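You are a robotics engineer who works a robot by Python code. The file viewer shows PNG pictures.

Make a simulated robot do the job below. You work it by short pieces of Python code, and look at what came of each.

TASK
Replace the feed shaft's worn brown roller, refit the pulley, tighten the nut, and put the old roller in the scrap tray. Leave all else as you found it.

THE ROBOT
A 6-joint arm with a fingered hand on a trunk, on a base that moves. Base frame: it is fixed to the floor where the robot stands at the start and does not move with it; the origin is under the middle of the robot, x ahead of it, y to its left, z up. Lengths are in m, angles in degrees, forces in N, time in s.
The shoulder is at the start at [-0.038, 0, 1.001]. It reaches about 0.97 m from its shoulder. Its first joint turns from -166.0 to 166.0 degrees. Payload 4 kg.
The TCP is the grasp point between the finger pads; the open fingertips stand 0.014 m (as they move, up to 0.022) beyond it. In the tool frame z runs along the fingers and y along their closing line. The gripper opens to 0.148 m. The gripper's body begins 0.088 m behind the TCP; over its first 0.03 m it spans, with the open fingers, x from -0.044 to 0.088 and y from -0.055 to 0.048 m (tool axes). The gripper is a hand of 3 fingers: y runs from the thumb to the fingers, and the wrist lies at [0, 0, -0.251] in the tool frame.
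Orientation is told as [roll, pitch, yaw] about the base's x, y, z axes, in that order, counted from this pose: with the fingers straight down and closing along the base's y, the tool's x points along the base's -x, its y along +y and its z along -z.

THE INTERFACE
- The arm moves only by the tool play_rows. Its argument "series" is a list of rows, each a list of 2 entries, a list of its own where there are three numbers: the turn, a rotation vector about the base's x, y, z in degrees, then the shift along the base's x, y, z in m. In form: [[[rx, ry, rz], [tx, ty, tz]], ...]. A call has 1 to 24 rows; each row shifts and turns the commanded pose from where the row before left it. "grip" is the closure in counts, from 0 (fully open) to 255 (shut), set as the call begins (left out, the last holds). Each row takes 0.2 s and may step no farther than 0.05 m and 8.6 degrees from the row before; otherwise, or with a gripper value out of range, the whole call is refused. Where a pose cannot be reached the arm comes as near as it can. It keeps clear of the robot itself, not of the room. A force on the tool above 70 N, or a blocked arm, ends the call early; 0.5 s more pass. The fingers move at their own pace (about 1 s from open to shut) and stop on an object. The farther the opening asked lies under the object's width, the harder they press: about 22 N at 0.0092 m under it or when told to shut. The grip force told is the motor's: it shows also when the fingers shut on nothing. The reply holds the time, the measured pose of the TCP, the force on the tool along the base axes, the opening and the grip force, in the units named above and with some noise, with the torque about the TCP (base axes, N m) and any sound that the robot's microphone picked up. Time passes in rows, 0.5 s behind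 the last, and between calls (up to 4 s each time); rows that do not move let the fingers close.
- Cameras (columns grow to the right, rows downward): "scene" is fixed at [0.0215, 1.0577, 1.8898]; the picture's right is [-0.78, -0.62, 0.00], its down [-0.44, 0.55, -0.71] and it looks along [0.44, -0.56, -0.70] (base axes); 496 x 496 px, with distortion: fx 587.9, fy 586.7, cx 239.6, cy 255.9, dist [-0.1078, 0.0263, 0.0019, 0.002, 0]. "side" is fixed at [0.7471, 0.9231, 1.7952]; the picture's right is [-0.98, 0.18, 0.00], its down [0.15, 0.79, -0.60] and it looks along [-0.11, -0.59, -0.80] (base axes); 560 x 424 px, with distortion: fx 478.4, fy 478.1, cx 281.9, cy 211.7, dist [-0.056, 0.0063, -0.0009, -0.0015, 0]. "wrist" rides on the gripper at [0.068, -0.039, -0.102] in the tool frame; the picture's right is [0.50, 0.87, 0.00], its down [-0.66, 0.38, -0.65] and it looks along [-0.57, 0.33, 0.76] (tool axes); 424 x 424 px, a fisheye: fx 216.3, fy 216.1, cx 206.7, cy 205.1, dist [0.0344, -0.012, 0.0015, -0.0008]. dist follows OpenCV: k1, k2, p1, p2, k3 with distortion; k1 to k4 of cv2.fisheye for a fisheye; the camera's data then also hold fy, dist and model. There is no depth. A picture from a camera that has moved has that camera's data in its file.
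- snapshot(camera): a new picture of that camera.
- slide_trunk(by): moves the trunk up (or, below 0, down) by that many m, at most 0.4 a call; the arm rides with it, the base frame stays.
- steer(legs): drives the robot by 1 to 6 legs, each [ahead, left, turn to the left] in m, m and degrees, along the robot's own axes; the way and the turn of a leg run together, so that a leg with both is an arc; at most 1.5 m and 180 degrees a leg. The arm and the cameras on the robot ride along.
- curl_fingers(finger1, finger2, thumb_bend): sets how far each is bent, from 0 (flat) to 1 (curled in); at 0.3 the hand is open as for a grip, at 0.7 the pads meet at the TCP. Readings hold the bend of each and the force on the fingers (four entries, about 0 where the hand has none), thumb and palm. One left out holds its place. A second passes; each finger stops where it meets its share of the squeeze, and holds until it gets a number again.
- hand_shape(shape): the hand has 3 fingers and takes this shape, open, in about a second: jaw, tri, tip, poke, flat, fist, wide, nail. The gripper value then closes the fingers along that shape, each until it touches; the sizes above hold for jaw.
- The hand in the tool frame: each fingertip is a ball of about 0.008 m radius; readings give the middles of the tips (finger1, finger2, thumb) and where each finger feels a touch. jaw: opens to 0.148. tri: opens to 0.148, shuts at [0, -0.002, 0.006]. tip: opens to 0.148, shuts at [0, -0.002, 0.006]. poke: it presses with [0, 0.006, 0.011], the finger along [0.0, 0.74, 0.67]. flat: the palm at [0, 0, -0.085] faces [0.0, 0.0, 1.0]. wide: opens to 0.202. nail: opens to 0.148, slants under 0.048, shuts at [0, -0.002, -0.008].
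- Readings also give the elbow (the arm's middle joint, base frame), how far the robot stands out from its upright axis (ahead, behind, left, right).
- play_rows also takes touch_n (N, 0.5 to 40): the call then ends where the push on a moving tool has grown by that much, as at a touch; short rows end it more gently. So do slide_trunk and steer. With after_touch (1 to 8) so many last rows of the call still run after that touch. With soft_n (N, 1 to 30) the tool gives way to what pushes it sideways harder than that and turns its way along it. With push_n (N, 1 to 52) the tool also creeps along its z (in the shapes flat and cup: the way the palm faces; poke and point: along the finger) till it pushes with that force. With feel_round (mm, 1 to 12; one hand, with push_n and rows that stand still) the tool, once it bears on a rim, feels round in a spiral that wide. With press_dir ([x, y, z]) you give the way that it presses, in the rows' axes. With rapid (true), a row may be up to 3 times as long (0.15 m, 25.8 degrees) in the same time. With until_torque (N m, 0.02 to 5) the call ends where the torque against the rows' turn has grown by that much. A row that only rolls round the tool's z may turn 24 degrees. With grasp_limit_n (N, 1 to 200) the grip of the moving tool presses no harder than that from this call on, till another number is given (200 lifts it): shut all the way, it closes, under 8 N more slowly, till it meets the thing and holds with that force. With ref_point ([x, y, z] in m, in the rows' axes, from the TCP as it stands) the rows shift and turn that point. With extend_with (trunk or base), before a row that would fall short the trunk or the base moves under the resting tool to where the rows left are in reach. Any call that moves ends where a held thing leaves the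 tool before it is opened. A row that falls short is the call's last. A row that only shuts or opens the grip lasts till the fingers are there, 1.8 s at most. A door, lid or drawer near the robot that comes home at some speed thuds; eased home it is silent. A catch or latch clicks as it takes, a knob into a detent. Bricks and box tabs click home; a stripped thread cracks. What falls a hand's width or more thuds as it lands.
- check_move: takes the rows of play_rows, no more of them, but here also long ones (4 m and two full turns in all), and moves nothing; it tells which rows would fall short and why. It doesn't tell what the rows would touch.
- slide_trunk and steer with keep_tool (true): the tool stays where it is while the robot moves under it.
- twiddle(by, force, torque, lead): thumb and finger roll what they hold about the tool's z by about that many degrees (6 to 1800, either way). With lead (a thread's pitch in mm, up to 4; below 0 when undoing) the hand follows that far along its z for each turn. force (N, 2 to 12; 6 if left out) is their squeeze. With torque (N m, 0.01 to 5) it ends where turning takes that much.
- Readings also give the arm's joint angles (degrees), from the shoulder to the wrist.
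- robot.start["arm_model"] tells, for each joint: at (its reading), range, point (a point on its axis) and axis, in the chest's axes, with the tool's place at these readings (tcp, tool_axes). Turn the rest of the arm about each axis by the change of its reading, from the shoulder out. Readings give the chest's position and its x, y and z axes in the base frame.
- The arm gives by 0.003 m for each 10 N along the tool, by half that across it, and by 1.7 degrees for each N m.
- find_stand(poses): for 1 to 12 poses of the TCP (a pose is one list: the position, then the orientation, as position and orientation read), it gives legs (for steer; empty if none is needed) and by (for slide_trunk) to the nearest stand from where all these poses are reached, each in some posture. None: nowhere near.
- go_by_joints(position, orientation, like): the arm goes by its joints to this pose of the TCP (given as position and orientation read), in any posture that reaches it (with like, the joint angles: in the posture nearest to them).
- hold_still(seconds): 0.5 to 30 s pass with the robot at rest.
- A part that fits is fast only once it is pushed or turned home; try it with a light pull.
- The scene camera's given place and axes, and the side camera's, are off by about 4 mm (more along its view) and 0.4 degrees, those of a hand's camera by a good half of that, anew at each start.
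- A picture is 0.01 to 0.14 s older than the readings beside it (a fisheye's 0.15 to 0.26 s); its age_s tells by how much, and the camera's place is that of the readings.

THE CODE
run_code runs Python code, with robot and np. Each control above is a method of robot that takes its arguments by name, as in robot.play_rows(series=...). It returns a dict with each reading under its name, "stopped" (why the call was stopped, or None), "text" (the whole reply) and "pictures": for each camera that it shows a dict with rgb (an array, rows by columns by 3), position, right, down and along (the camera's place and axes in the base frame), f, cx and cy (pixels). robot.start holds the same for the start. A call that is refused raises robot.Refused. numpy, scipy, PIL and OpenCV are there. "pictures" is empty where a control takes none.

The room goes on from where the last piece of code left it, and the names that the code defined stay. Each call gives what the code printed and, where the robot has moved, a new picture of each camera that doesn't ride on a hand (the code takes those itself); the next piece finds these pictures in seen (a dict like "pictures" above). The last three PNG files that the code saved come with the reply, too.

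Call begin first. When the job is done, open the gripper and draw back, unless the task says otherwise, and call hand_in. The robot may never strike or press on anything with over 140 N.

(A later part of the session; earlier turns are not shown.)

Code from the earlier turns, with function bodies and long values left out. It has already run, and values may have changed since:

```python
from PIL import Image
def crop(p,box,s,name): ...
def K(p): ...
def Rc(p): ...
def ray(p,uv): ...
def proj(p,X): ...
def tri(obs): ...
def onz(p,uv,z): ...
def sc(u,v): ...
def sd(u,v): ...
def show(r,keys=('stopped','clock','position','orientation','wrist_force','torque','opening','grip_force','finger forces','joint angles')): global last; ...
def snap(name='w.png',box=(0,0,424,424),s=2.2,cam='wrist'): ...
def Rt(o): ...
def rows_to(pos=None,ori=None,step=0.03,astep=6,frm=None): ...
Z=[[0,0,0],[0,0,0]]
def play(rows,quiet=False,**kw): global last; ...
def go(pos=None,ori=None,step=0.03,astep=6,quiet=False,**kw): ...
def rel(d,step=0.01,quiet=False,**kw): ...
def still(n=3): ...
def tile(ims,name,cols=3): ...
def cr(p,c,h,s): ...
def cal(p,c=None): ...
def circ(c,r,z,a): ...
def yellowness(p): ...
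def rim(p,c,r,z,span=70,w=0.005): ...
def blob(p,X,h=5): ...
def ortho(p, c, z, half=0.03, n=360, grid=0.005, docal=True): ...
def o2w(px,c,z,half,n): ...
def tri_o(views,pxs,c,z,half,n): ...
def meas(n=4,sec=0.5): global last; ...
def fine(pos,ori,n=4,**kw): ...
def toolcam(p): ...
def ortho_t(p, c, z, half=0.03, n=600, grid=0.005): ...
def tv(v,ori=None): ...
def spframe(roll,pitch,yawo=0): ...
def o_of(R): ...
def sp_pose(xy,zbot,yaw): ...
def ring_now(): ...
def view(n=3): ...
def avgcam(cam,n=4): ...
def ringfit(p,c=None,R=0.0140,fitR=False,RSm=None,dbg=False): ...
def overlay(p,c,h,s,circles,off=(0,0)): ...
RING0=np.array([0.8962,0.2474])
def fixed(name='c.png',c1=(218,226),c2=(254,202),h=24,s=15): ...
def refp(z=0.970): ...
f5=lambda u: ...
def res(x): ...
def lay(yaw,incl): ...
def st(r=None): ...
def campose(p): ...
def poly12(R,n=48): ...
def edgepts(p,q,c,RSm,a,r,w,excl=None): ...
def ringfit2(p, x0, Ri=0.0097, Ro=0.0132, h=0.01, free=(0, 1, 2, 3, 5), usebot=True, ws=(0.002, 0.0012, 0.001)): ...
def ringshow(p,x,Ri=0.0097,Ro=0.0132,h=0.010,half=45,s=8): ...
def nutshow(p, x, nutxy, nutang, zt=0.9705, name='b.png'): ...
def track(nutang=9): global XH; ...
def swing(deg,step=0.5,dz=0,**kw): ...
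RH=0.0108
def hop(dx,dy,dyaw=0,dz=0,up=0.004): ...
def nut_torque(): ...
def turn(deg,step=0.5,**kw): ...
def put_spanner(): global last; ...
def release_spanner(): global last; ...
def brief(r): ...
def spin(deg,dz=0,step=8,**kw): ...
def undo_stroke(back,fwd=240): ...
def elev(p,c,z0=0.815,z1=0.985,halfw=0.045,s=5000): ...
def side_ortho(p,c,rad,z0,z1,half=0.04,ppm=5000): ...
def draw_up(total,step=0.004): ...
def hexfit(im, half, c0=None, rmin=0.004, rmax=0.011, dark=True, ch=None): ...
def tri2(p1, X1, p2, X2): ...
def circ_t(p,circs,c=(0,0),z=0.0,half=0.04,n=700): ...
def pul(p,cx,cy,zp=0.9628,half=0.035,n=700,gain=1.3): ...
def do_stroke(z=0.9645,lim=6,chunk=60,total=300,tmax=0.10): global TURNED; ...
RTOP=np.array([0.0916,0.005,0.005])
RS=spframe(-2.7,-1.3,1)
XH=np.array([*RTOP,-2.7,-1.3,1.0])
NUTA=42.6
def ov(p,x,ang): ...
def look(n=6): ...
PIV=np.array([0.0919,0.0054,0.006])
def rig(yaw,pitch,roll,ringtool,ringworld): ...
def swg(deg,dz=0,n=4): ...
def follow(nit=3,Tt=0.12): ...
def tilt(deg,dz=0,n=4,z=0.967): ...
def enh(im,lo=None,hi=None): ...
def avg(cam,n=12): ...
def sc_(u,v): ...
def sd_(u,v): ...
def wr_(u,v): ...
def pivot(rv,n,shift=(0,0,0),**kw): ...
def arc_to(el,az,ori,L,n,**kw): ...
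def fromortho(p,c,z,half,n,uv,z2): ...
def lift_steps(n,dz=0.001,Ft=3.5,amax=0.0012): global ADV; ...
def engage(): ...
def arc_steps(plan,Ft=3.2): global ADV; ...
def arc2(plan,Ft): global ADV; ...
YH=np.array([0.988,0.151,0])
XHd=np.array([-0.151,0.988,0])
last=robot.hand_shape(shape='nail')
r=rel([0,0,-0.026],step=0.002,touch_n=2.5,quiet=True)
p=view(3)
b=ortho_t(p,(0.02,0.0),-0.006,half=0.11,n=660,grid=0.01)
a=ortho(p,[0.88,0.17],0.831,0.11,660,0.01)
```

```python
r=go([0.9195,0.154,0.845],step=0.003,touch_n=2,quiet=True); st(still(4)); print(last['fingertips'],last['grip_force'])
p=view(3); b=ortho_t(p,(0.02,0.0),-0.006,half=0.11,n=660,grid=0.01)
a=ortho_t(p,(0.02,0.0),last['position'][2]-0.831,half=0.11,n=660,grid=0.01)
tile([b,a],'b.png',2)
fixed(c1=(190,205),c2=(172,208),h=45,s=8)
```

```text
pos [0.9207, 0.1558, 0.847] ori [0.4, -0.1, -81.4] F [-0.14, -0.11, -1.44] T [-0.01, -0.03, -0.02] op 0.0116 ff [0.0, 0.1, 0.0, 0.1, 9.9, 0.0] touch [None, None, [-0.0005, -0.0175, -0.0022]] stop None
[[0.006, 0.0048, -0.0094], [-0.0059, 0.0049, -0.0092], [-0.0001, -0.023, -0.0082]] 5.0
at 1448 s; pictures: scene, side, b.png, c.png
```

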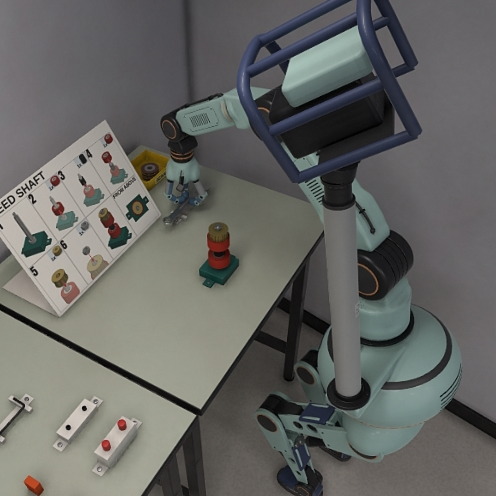

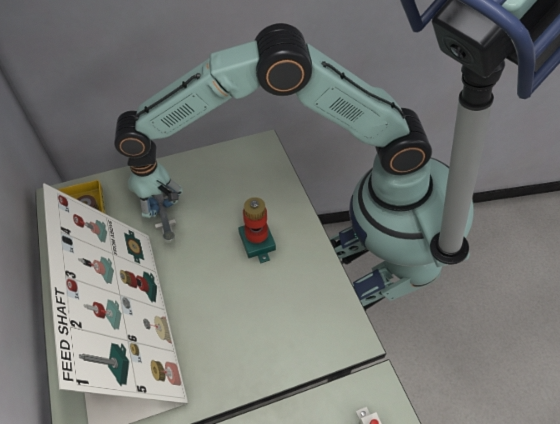

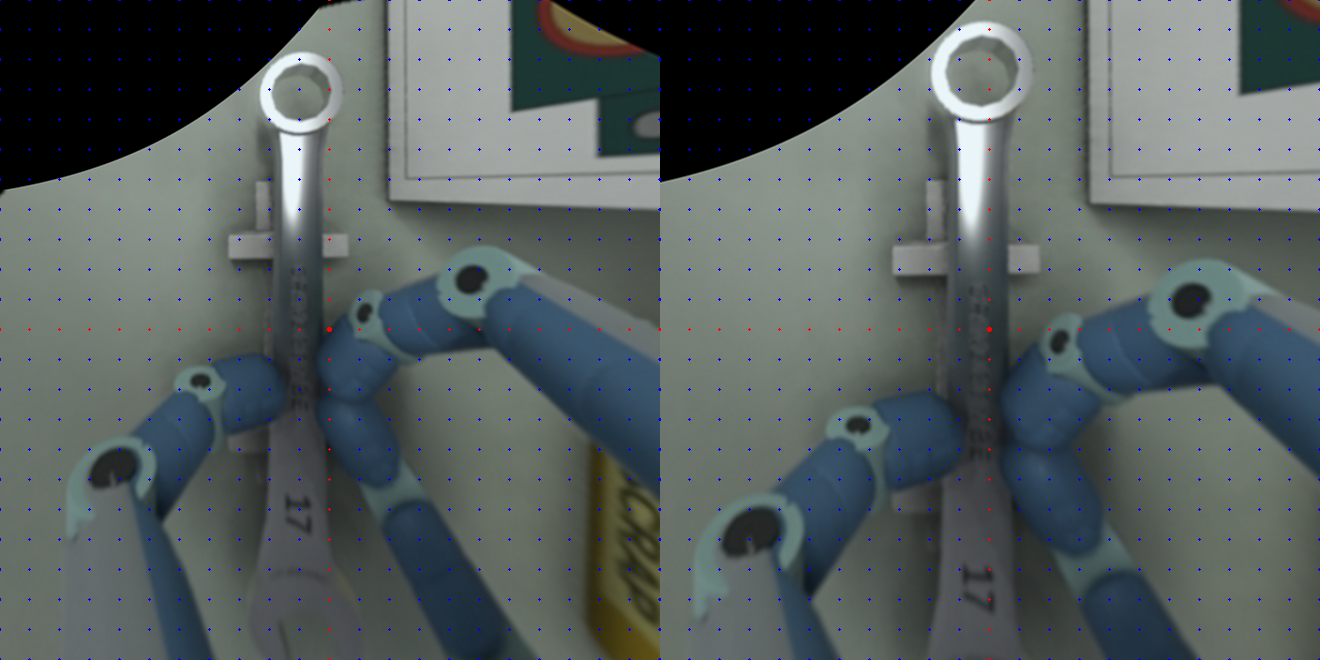

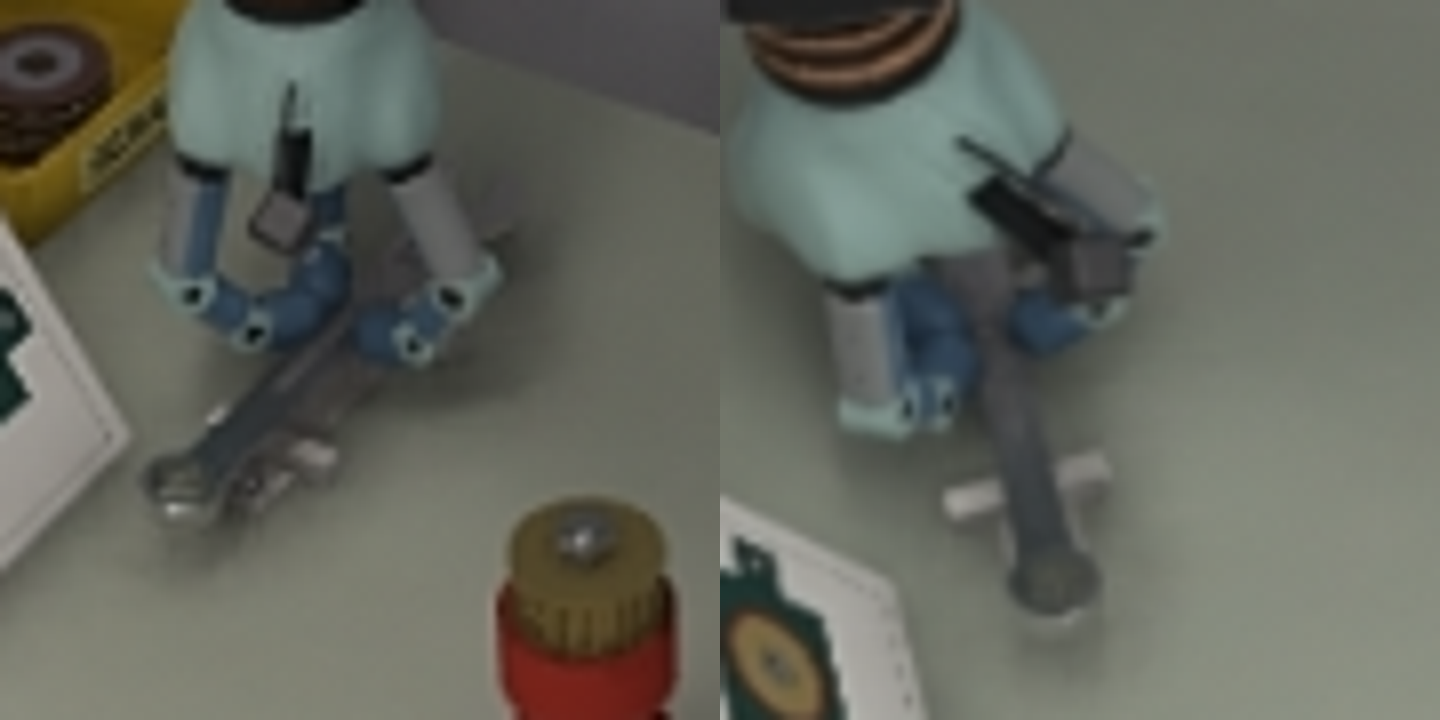

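```python
rel([0,0,-0.008],step=0.001,touch_n=2,quiet=True); st(still(4))
for i in range(9):
    r=rel([0,0,-0.0015],step=0.00075,touch_n=2,quiet=True); s_=r['stopped']; r=still(5); st()
    if s_ or r['mean force'][2]>0.0: break
p=view(3); b=ortho_t(p,(0.02,0.0),-0.006,half=0.11,n=660,grid=0.01)
b.save('b.png')
fixed(c1=(190,205),c2=(172,208),h=45,s=8)
```

```text
pos [0.918, 0.1553, 0.8391] ori [0.4, -0.1, -81.4] F [-0.11, -0.11, -1.29] T [0.0, -0.05, 0.01] op 0.0116 ff [0.0, 0.0, 0.0, 0.1, 9.8, 0.0] touch [None, None, [-0.0001, -0.0185, -0.002]] stop None
pos [0.9189, 0.1552, 0.836] ori [0.4, -0.1, -81.4] F [-0.03, 0.01, -1.3] T [0.01, 0.0, 0.02] op 0.0116 ff [0.0, 0.0, 0.0, 0.1, 9.8, 0.0] touch [None, None, [0.0004, -0.0183, -0.0015]] stop None
pos [0.9194, 0.1547, 0.8355] ori [0.4, -0.1, -81.4] F [0.04, 0.02, -1.13] T [0.01, -0.01, 0.0] op 0.0116 ff [0.1, 0.0, 0.0, 0.0, 9.9, 0.1] touch [None, None, [0.0005, -0.0183, -0.0016]] stop None
pos [0.9193, 0.1549, 0.8335] ori [0.4, -0.1, -81.4] F [-0.03, -0.06, -1.57] T [0.0, 0.0, 0.01] op 0.0116 ff [0.0, 0.0, 0.1, 0.0, 9.9, 0.0] touch [None, None, [0.0007, -0.0184, -0.0024]] stop None
{'stopped': "stopped in row 2: the force on the tool changed by as much as was asked; the commanded pose now lies on the row's line, as far along as the tool got", 'clock': 1457.1, 'position': [0.9192, 0.1554, 0.8322], 'orientation': [0.3, -0.1, -81.3], 'wrist_force': [0.7, -0.2, 0.1], 'torque': [0.01, 0.03, -0.02], 'opening': 0.0117, 'grip_force': 5.4, 'finger forces': [0.0, 0.0, 0.0, 0.0, 10.0, 0.0], 'joint angles': [3.4, 31.9, 0.0, 81.2, 0.7, 55.2, -12.4]}
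pos [0.9192, 0.1555, 0.8322] ori [0.3, 0.0, -81.3] F [-0.02, -0.16, -0.05] T [-0.02, -0.01, 0.02] op 0.0117 ff [0.0, 0.0, 0.0, 0.0, 10.1, 0.1] touch [None, None, [-0.0006, -0.018, -0.002]] stop None
at 1458 s; pictures: scene, side, b.png, c.png
```

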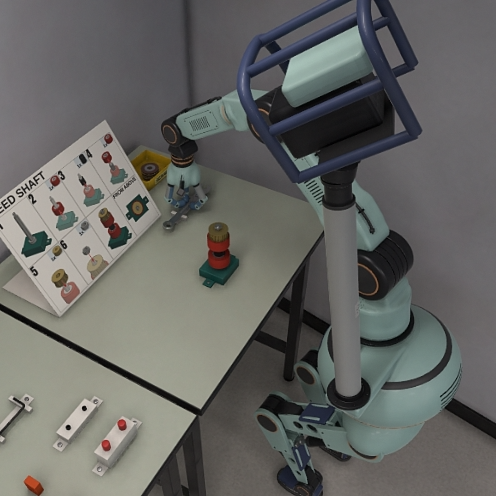

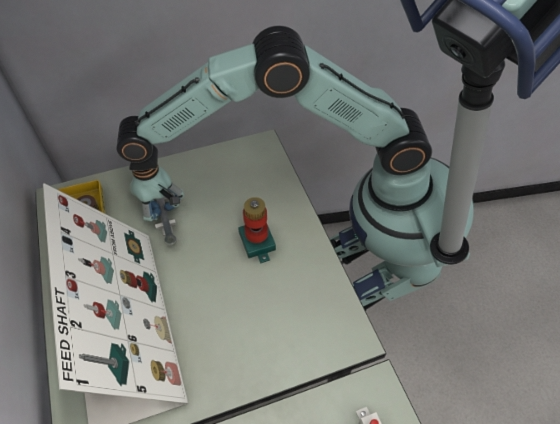

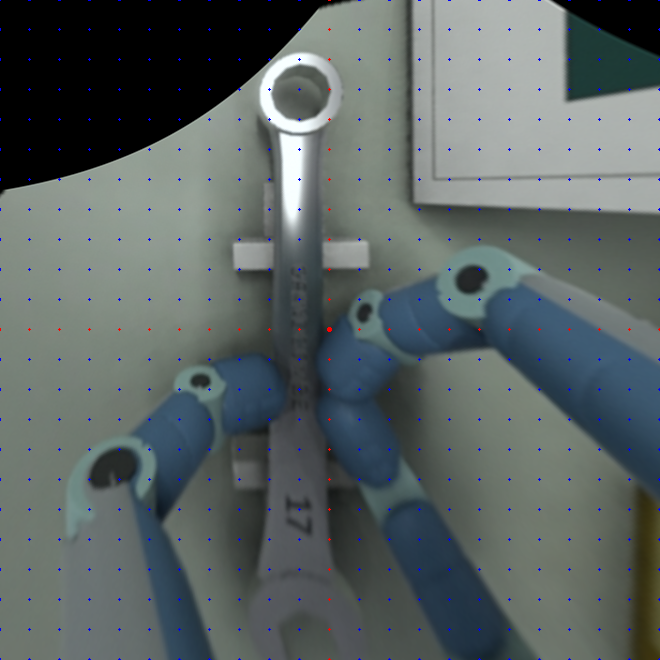

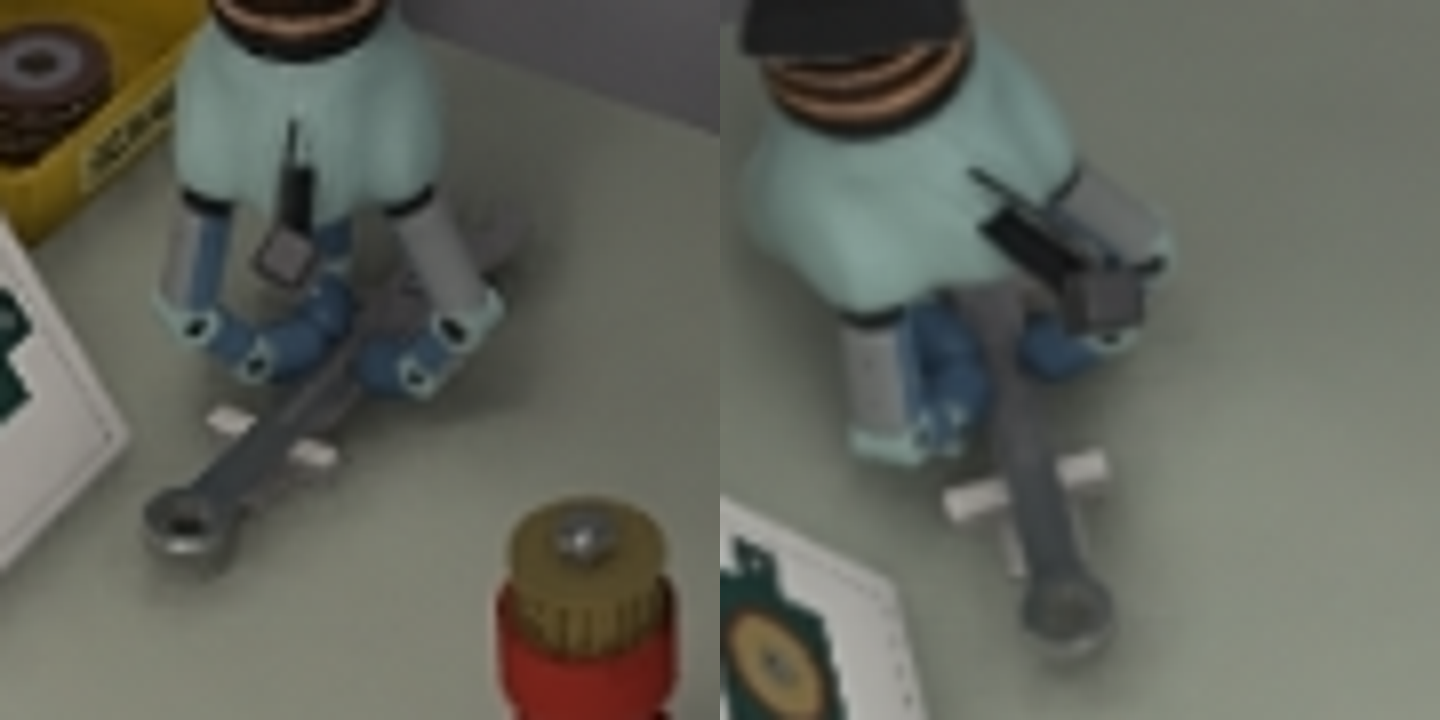

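```python
play([Z]*6,grip=205,quiet=True); st(); print(last['fingertips'])
play([Z]*4,grip=192,quiet=True); st(); print(last['fingertips'])
p=view(3); b=ortho_t(p,(0.02,0.0),-0.004,half=0.11,n=660,grid=0.01)
b.save('b.png')
```

```text
pos [0.9192, 0.1555, 0.8323] ori [0.3, 0.0, -81.3] F [-0.26, -0.3, -0.1] T [-0.04, -0.01, 0.03] op 0.0301 ff [0.0, 0.0, 0.0, 0.1, 0.1, 0.0] touch None stop None
[[0.0198, 0.0116, -0.0079], [-0.0187, 0.0115, -0.0083], [-0.0003, -0.0238, -0.0086]]
pos [0.9192, 0.1555, 0.8323] ori [0.4, -0.1, -81.3] F [-0.01, 0.28, 0.09] T [0.01, 0.02, -0.02] op 0.0363 ff [0.1, 0.0, 0.0, 0.0, 0.0, 0.0] touch None stop None
[[0.0233, 0.0132, -0.008], [-0.023, 0.0128, -0.0083], [0.0, -0.027, -0.0093]]
at 1461 s; pictures: scene, side, b.png
```

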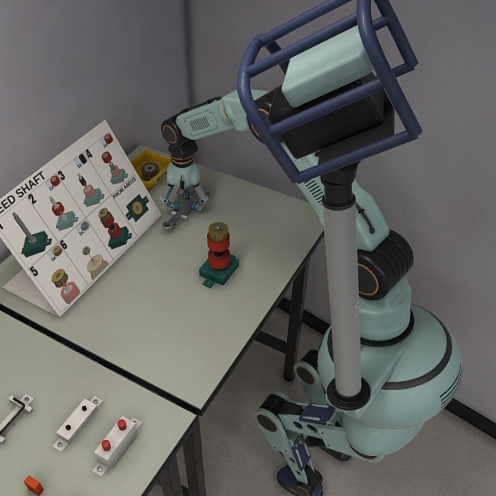

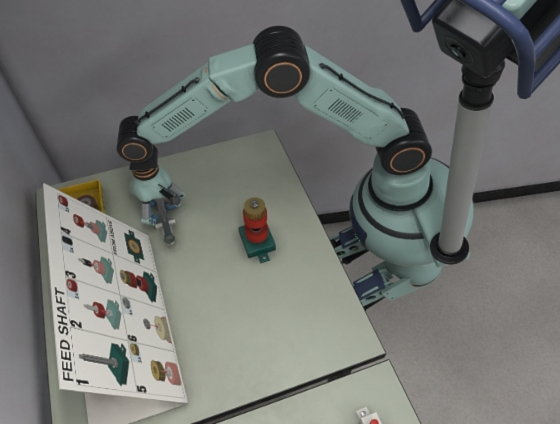

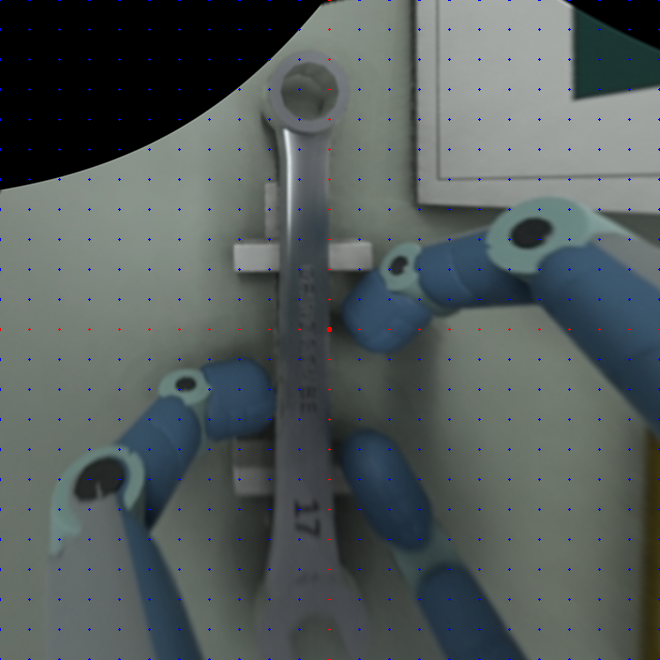

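```python
rel(tv([0,-0.001,0]),quiet=True)
rel([0,0,0.03],step=0.002,quiet=True); st(still(3))
p=view(4)
ortho(p,[0.905,0.17],0.838,0.11,880,0.01).save('b.png')
print(RING0, RTOP, XH, RH, PIV, NUTA)
```

```text
pos [0.9171, 0.1547, 0.8627] ori [0.2, -0.1, -81.3] F [0.22, 0.11, -0.49] T [-0.02, -0.02, 0.05] op 0.0363 ff [0.0, 0.0, 0.0, 0.1, 0.0, 0.0] touch None stop None
[0.8962 0.2474] [0.0916 0.005  0.005 ] [ 0.0916  0.005   0.005  -2.7    -1.3     1.    ] 0.0108 [0.0919 0.0054 0.006 ] 42.6
at 1466 s; pictures: scene, side, b.png
```

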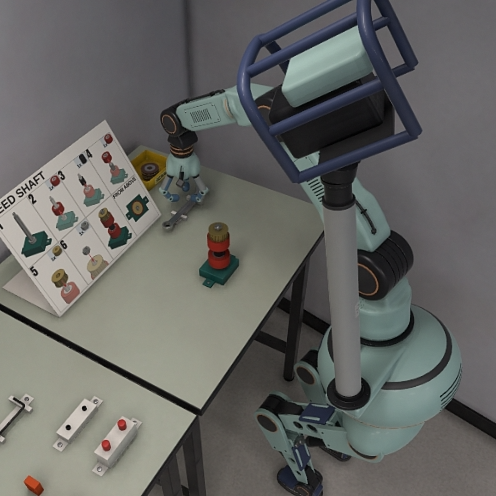

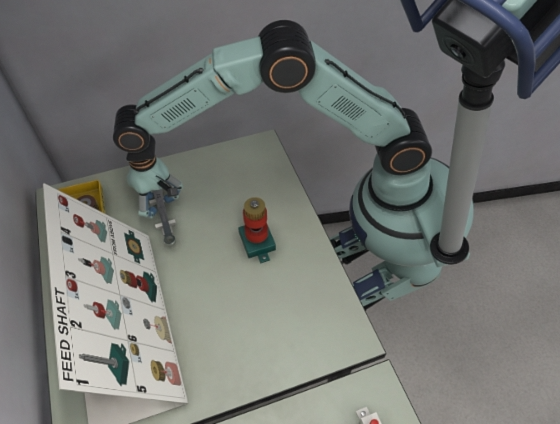

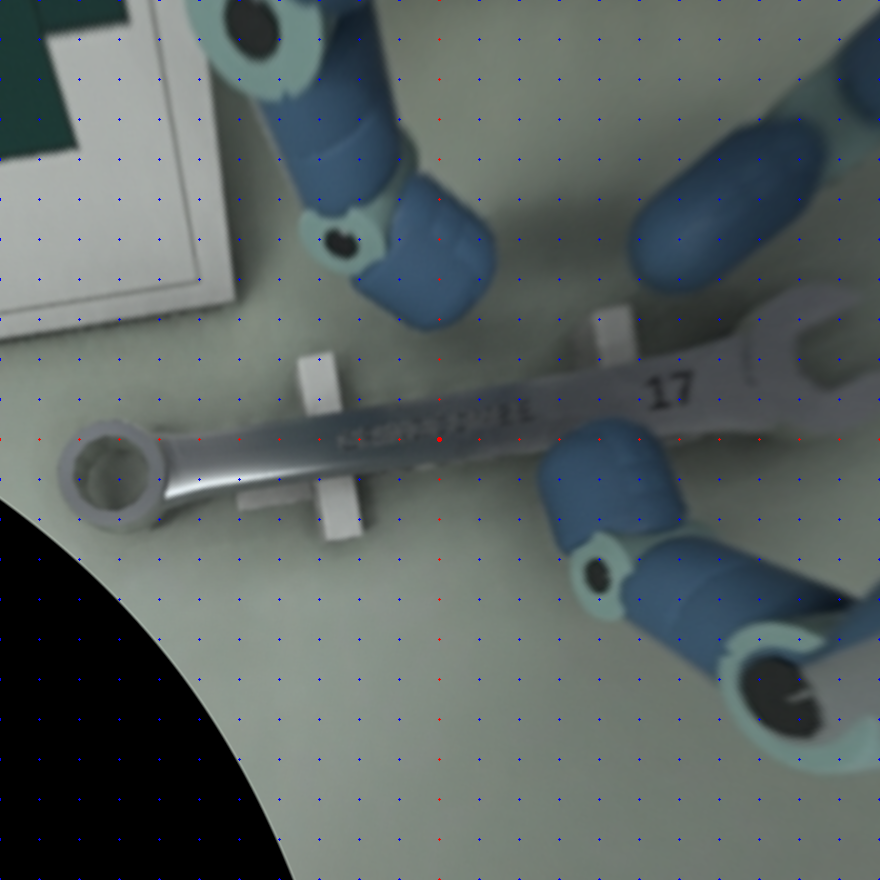

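```python
s=avgcam('scene'); d=avgcam('side')
Image.fromarray(s['rgb']).crop((0,110,260,330)).resize((1300,1100),Image.BICUBIC).save('a.png')
Image.fromarray(d['rgb']).crop((30,170,300,410)).resize((1350,1200),Image.BICUBIC).rotate(-90,expand=True).save('b.png')
fixed(c1=(218,250),c2=(256,228),h=40,s=9)
```

```text
at 1466 s; pictures: a.png, b.png, c.png
```

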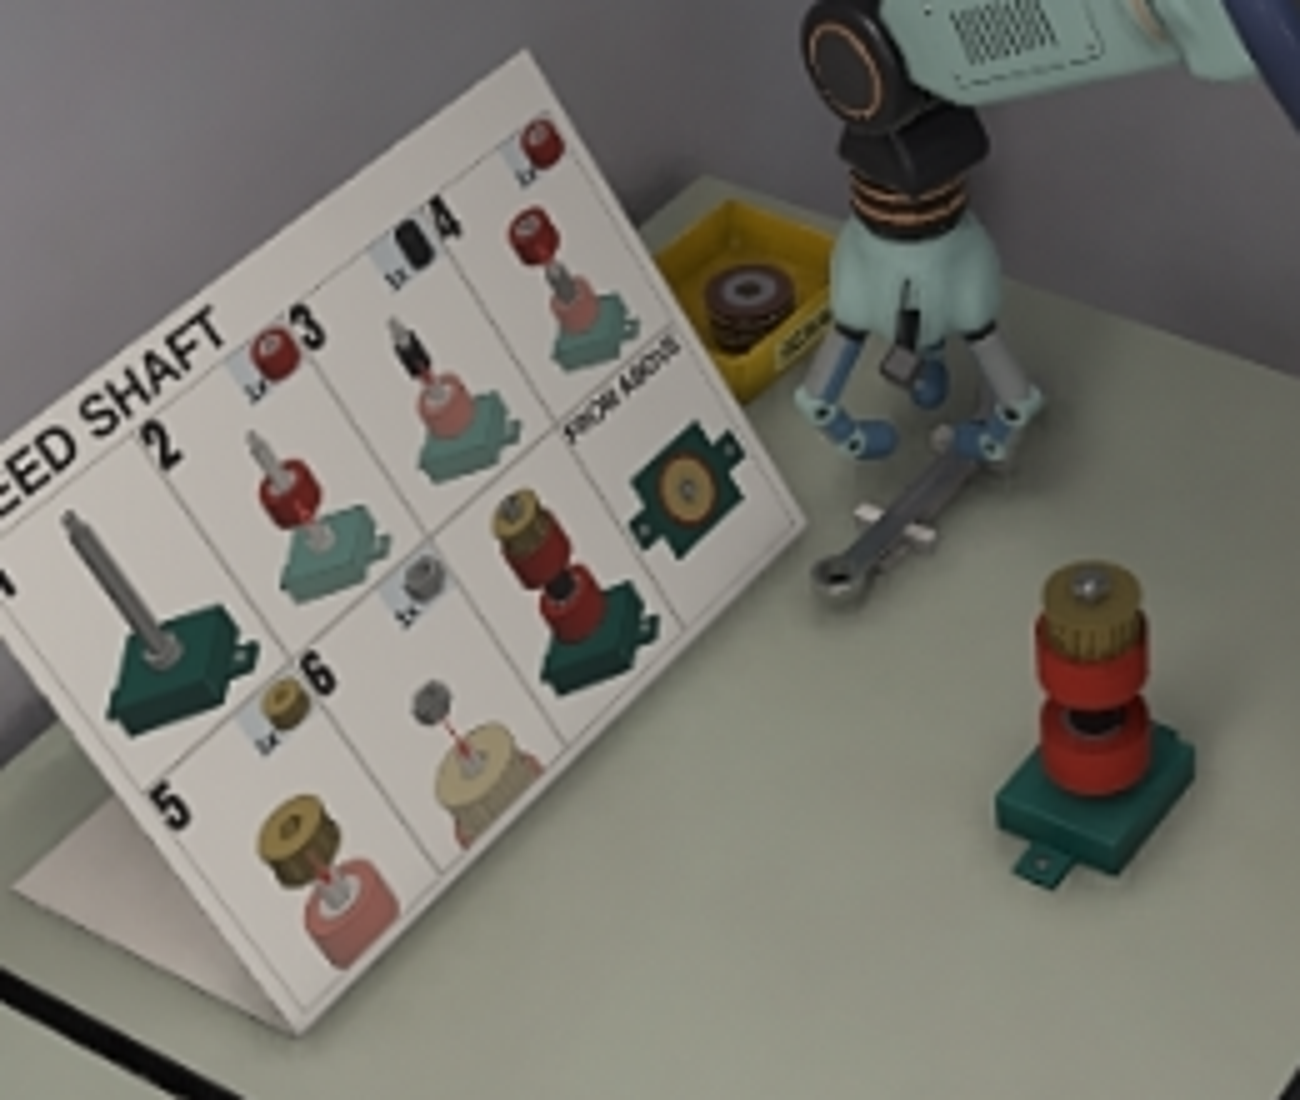

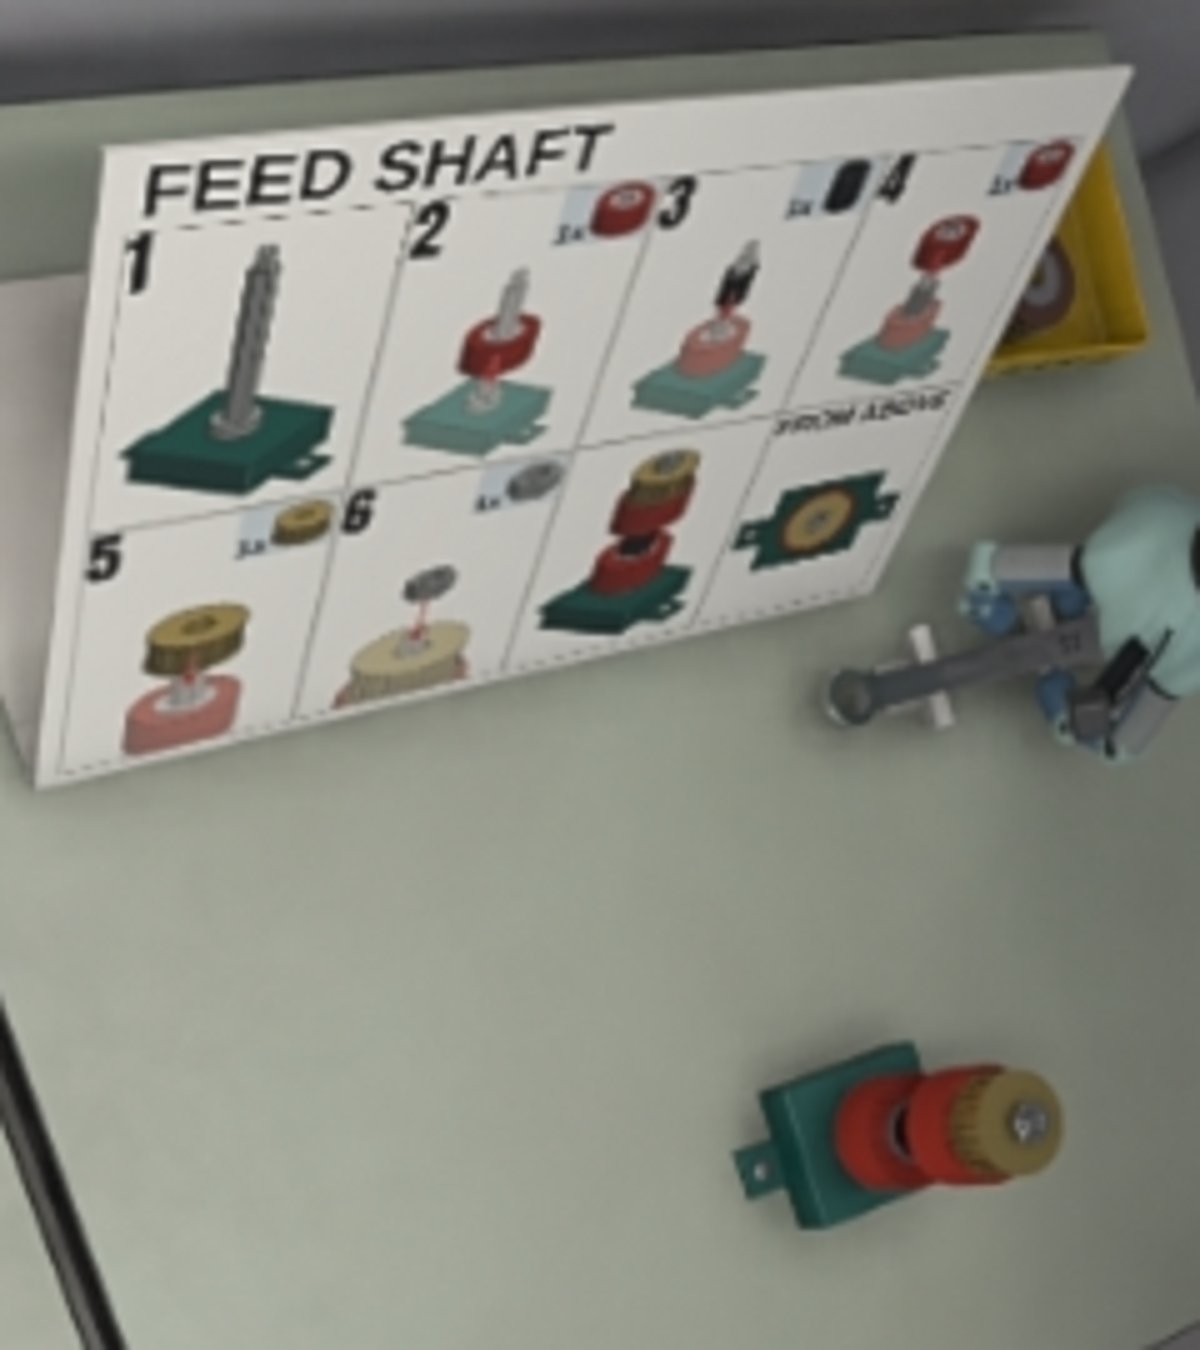

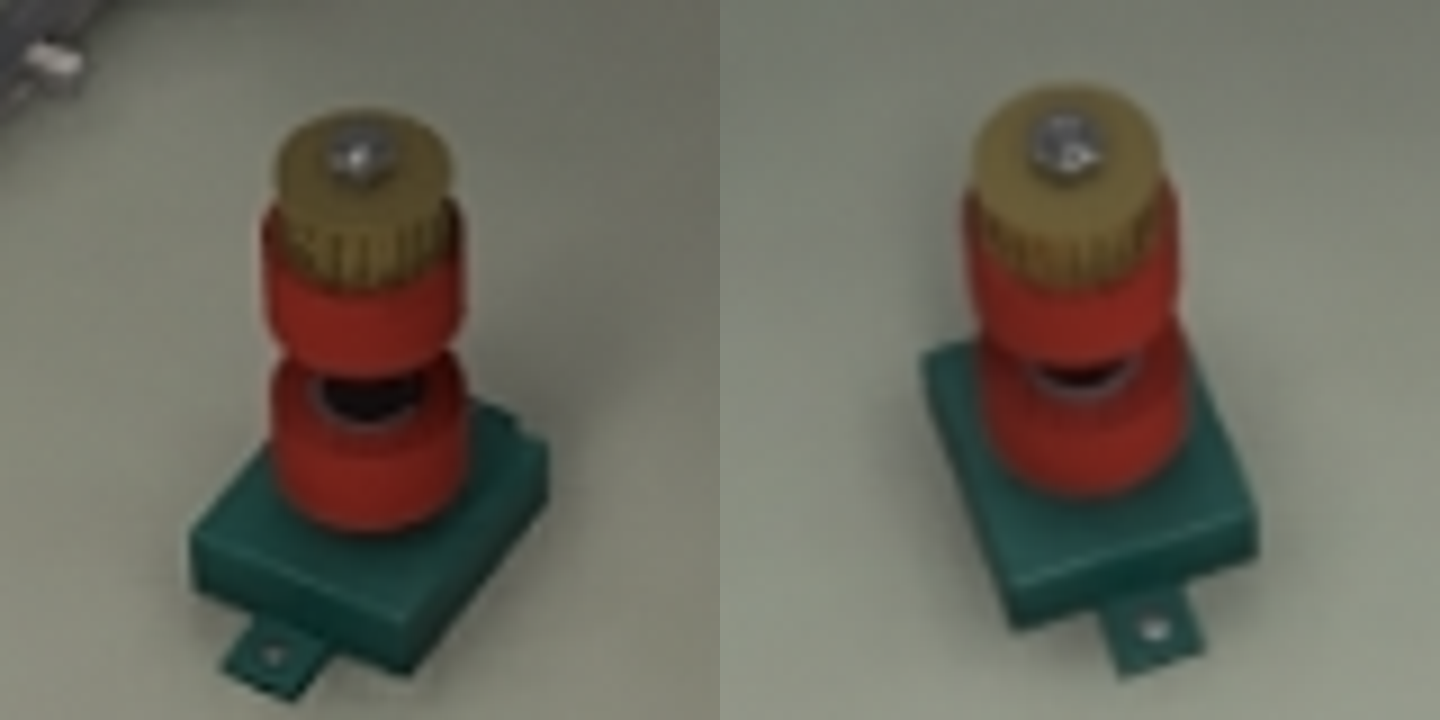

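```python
go([0.885,0.15,0.90],[0,0,-81.3],step=0.01,quiet=True)
last=robot.hand_shape(shape='jaw')
play([Z]*2,grasp_limit_n=200,quiet=True)
last=robot.curl_fingers(finger1=0.60,finger2=0.60,thumb_bend=0.57); st(); print(last['fingertips'])
RING1=np.array([0.8963,0.2522,0])
print(o_of(Rt([0,0,-81.3])@spframe(0,2,0).T), o_of(Rt([0,0,-81.3])@RS.T), RS)
print(Rt([0,2,-81.3]))
```

```text
pos [0.8847, 0.151, 0.8998] ori [0.0, -0.5, -81.4] F [0.02, 0.02, -0.36] T [-0.01, 0.0, 0.0] op 0.0617 ff [0.0, 0.0, 0.0, 0.0, 0.1, 0.0] touch None stop None
[[0.0314, 0.0175, 0.0113], [-0.0316, 0.0177, 0.0118], [-0.0004, -0.0508, 0.0123]]
[  0.   -2.  -81.3] [  2.7007   1.3    -80.3008] [[ 0.9996 -0.0174 -0.0227]
 [ 0.0163  0.9988 -0.0471]
 [ 0.0235  0.0467  0.9986]]
[[-0.1512  0.9885 -0.0053]
 [ 0.9879  0.1513  0.0345]
 [ 0.0349  0.     -0.9994]]
at 1470 s; pictures: scene, side
```

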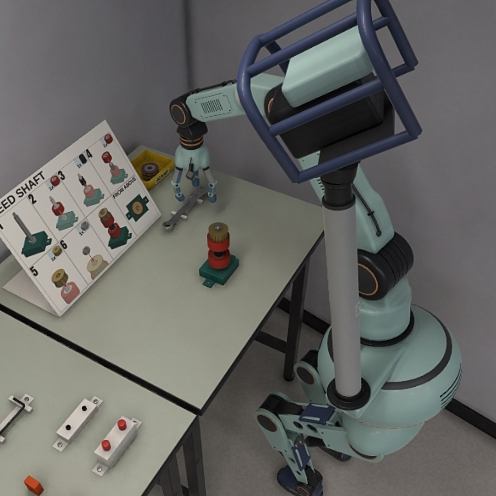

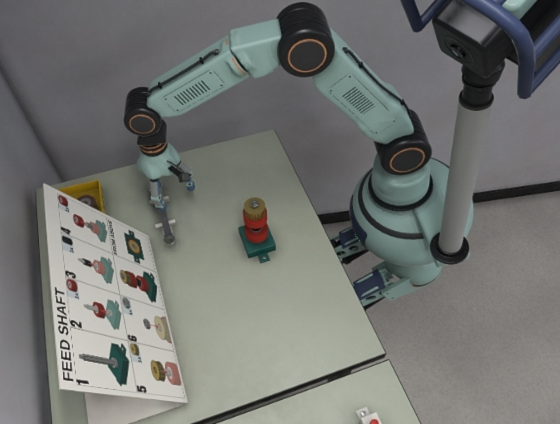

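```python
print(last['bend'],last['shape'])
r=still(5); print(r['fingertips'],r.get('bend'),r['shape'])
last=robot.curl_fingers(finger1=0.60,finger2=0.60,thumb_bend=0.57); print(last['fingertips'],last['bend'])
```

```text
[0.53, 0.53, 0.56] fingers
[[0.0232, 0.0128, 0.006], [-0.023, 0.0125, 0.0058], [0.0003, -0.0346, 0.0062]] [0.6, 0.6, 0.56] fingers
[[0.0232, 0.0128, 0.006], [-0.023, 0.0125, 0.0058], [0.0003, -0.0346, 0.0062]] [0.6, 0.6, 0.56]
at 1472 s; pictures: scene, side
```

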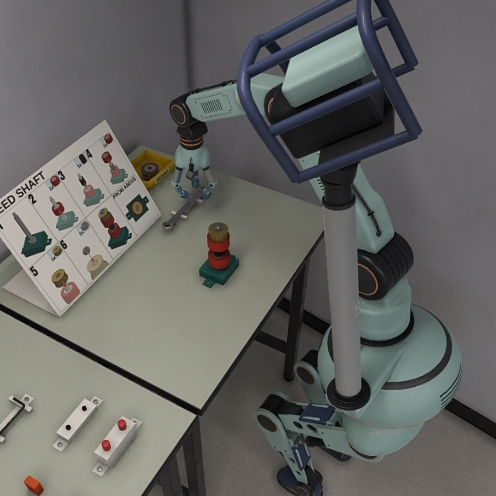

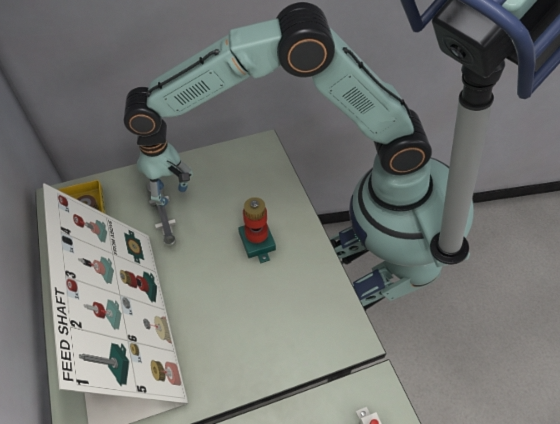

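```python
P=RING1-0.096*XHd+0.0045*YH; print(P)
go([P[0],P[1],0.86],[0,2,-81.5],step=0.008,quiet=True); st(still(3))
p=view(4)
ortho_t(p,(0.02,0.0),last['position'][2]-0.837,half=0.11,n=880,grid=0.01).save('b.png')
ortho(p,[0.905,0.17],0.838,0.11,880,0.01).save('a.png')
```

```text
[0.9152 0.158  0.    ]
pos [0.9151, 0.1569, 0.8605] ori [0.0, 2.3, -81.5] F [0.12, 0.06, 0.02] T [-0.01, -0.03, -0.01] op 0.0375 ff [0.0, 0.1, 0.0, 0.0, 0.0, 0.1] touch None stop None
at 1475 s; pictures: scene, side, b.png, a.png
```

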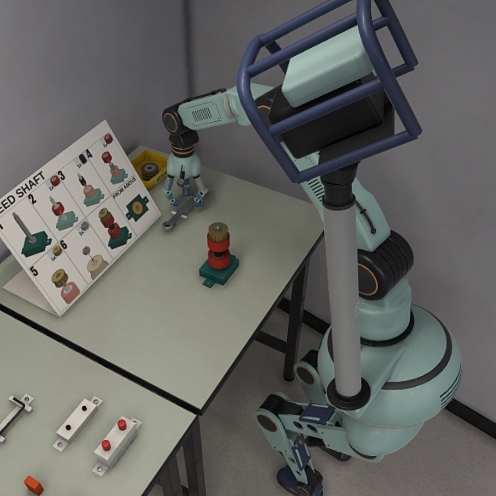

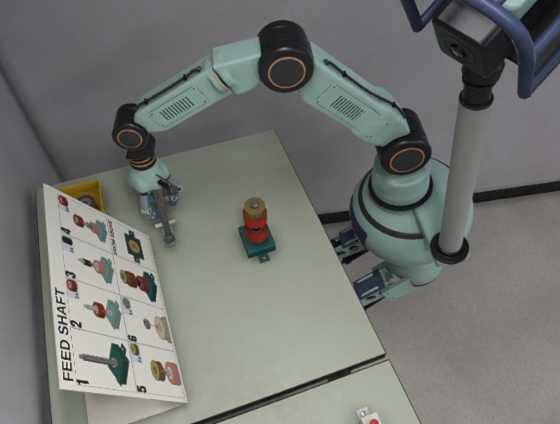

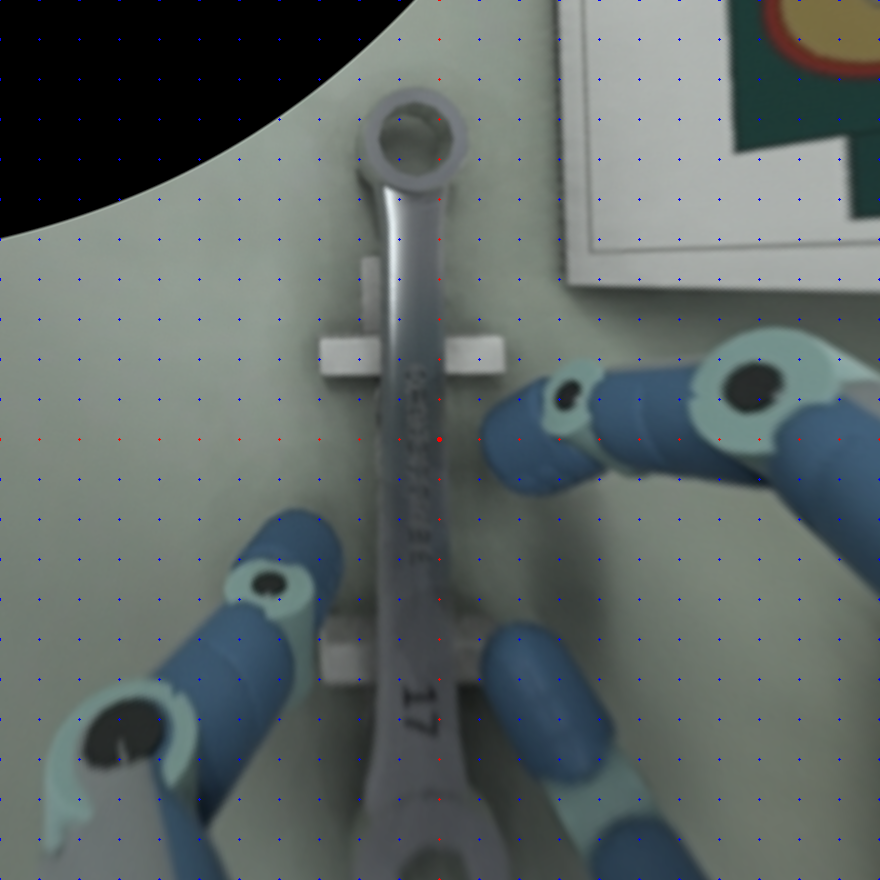

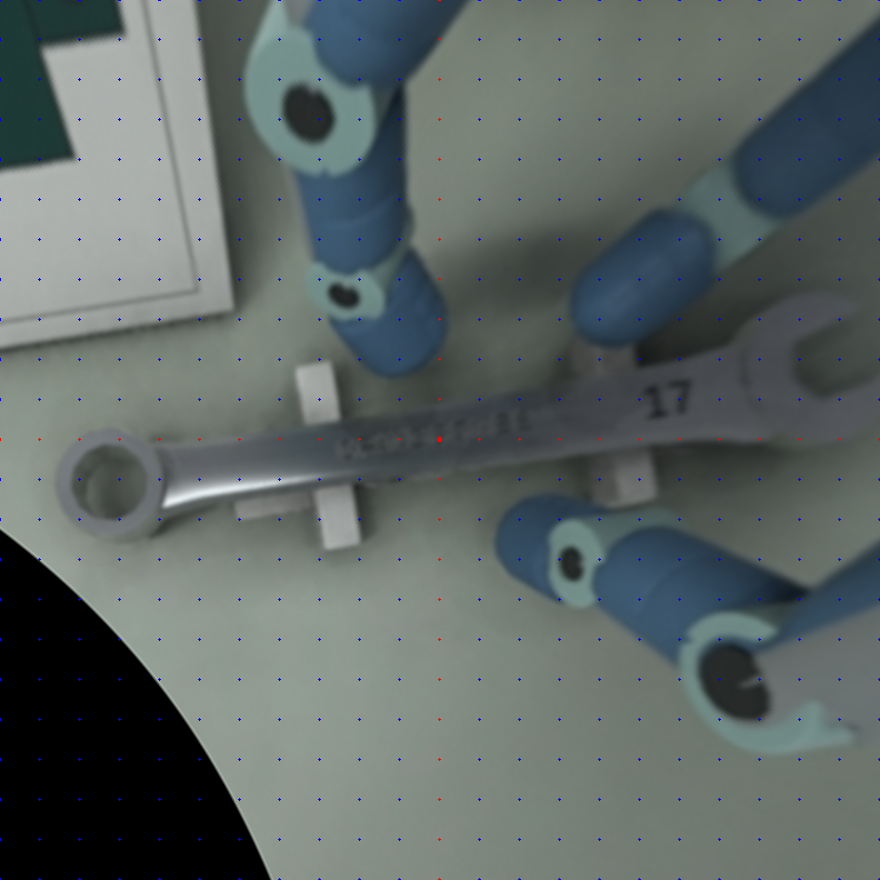

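```python
rel(XHd*0.001-YH*0.001,quiet=True)
r=go([last['position'][0],last['position'][1],0.8405],step=0.002,touch_n=2.5,quiet=True); print(r['stopped']); st(still(4))
p=view(4)
ortho_t(p,(0.02,0.0),0.003,half=0.11,n=880,grid=0.01).save('b.png')
fixed(c1=(190,205),c2=(172,208),h=36,s=10)
```

```text
None
pos [0.9143, 0.1567, 0.8415] ori [0.0, 2.3, -81.5] F [-0.16, -0.28, 0.01] T [-0.02, 0.0, 0.03] op 0.0375 ff [0.0, 0.0, 0.0, 0.0, 0.0, 0.0] touch None stop None
at 1479 s; pictures: scene, side, b.png, c.png
```

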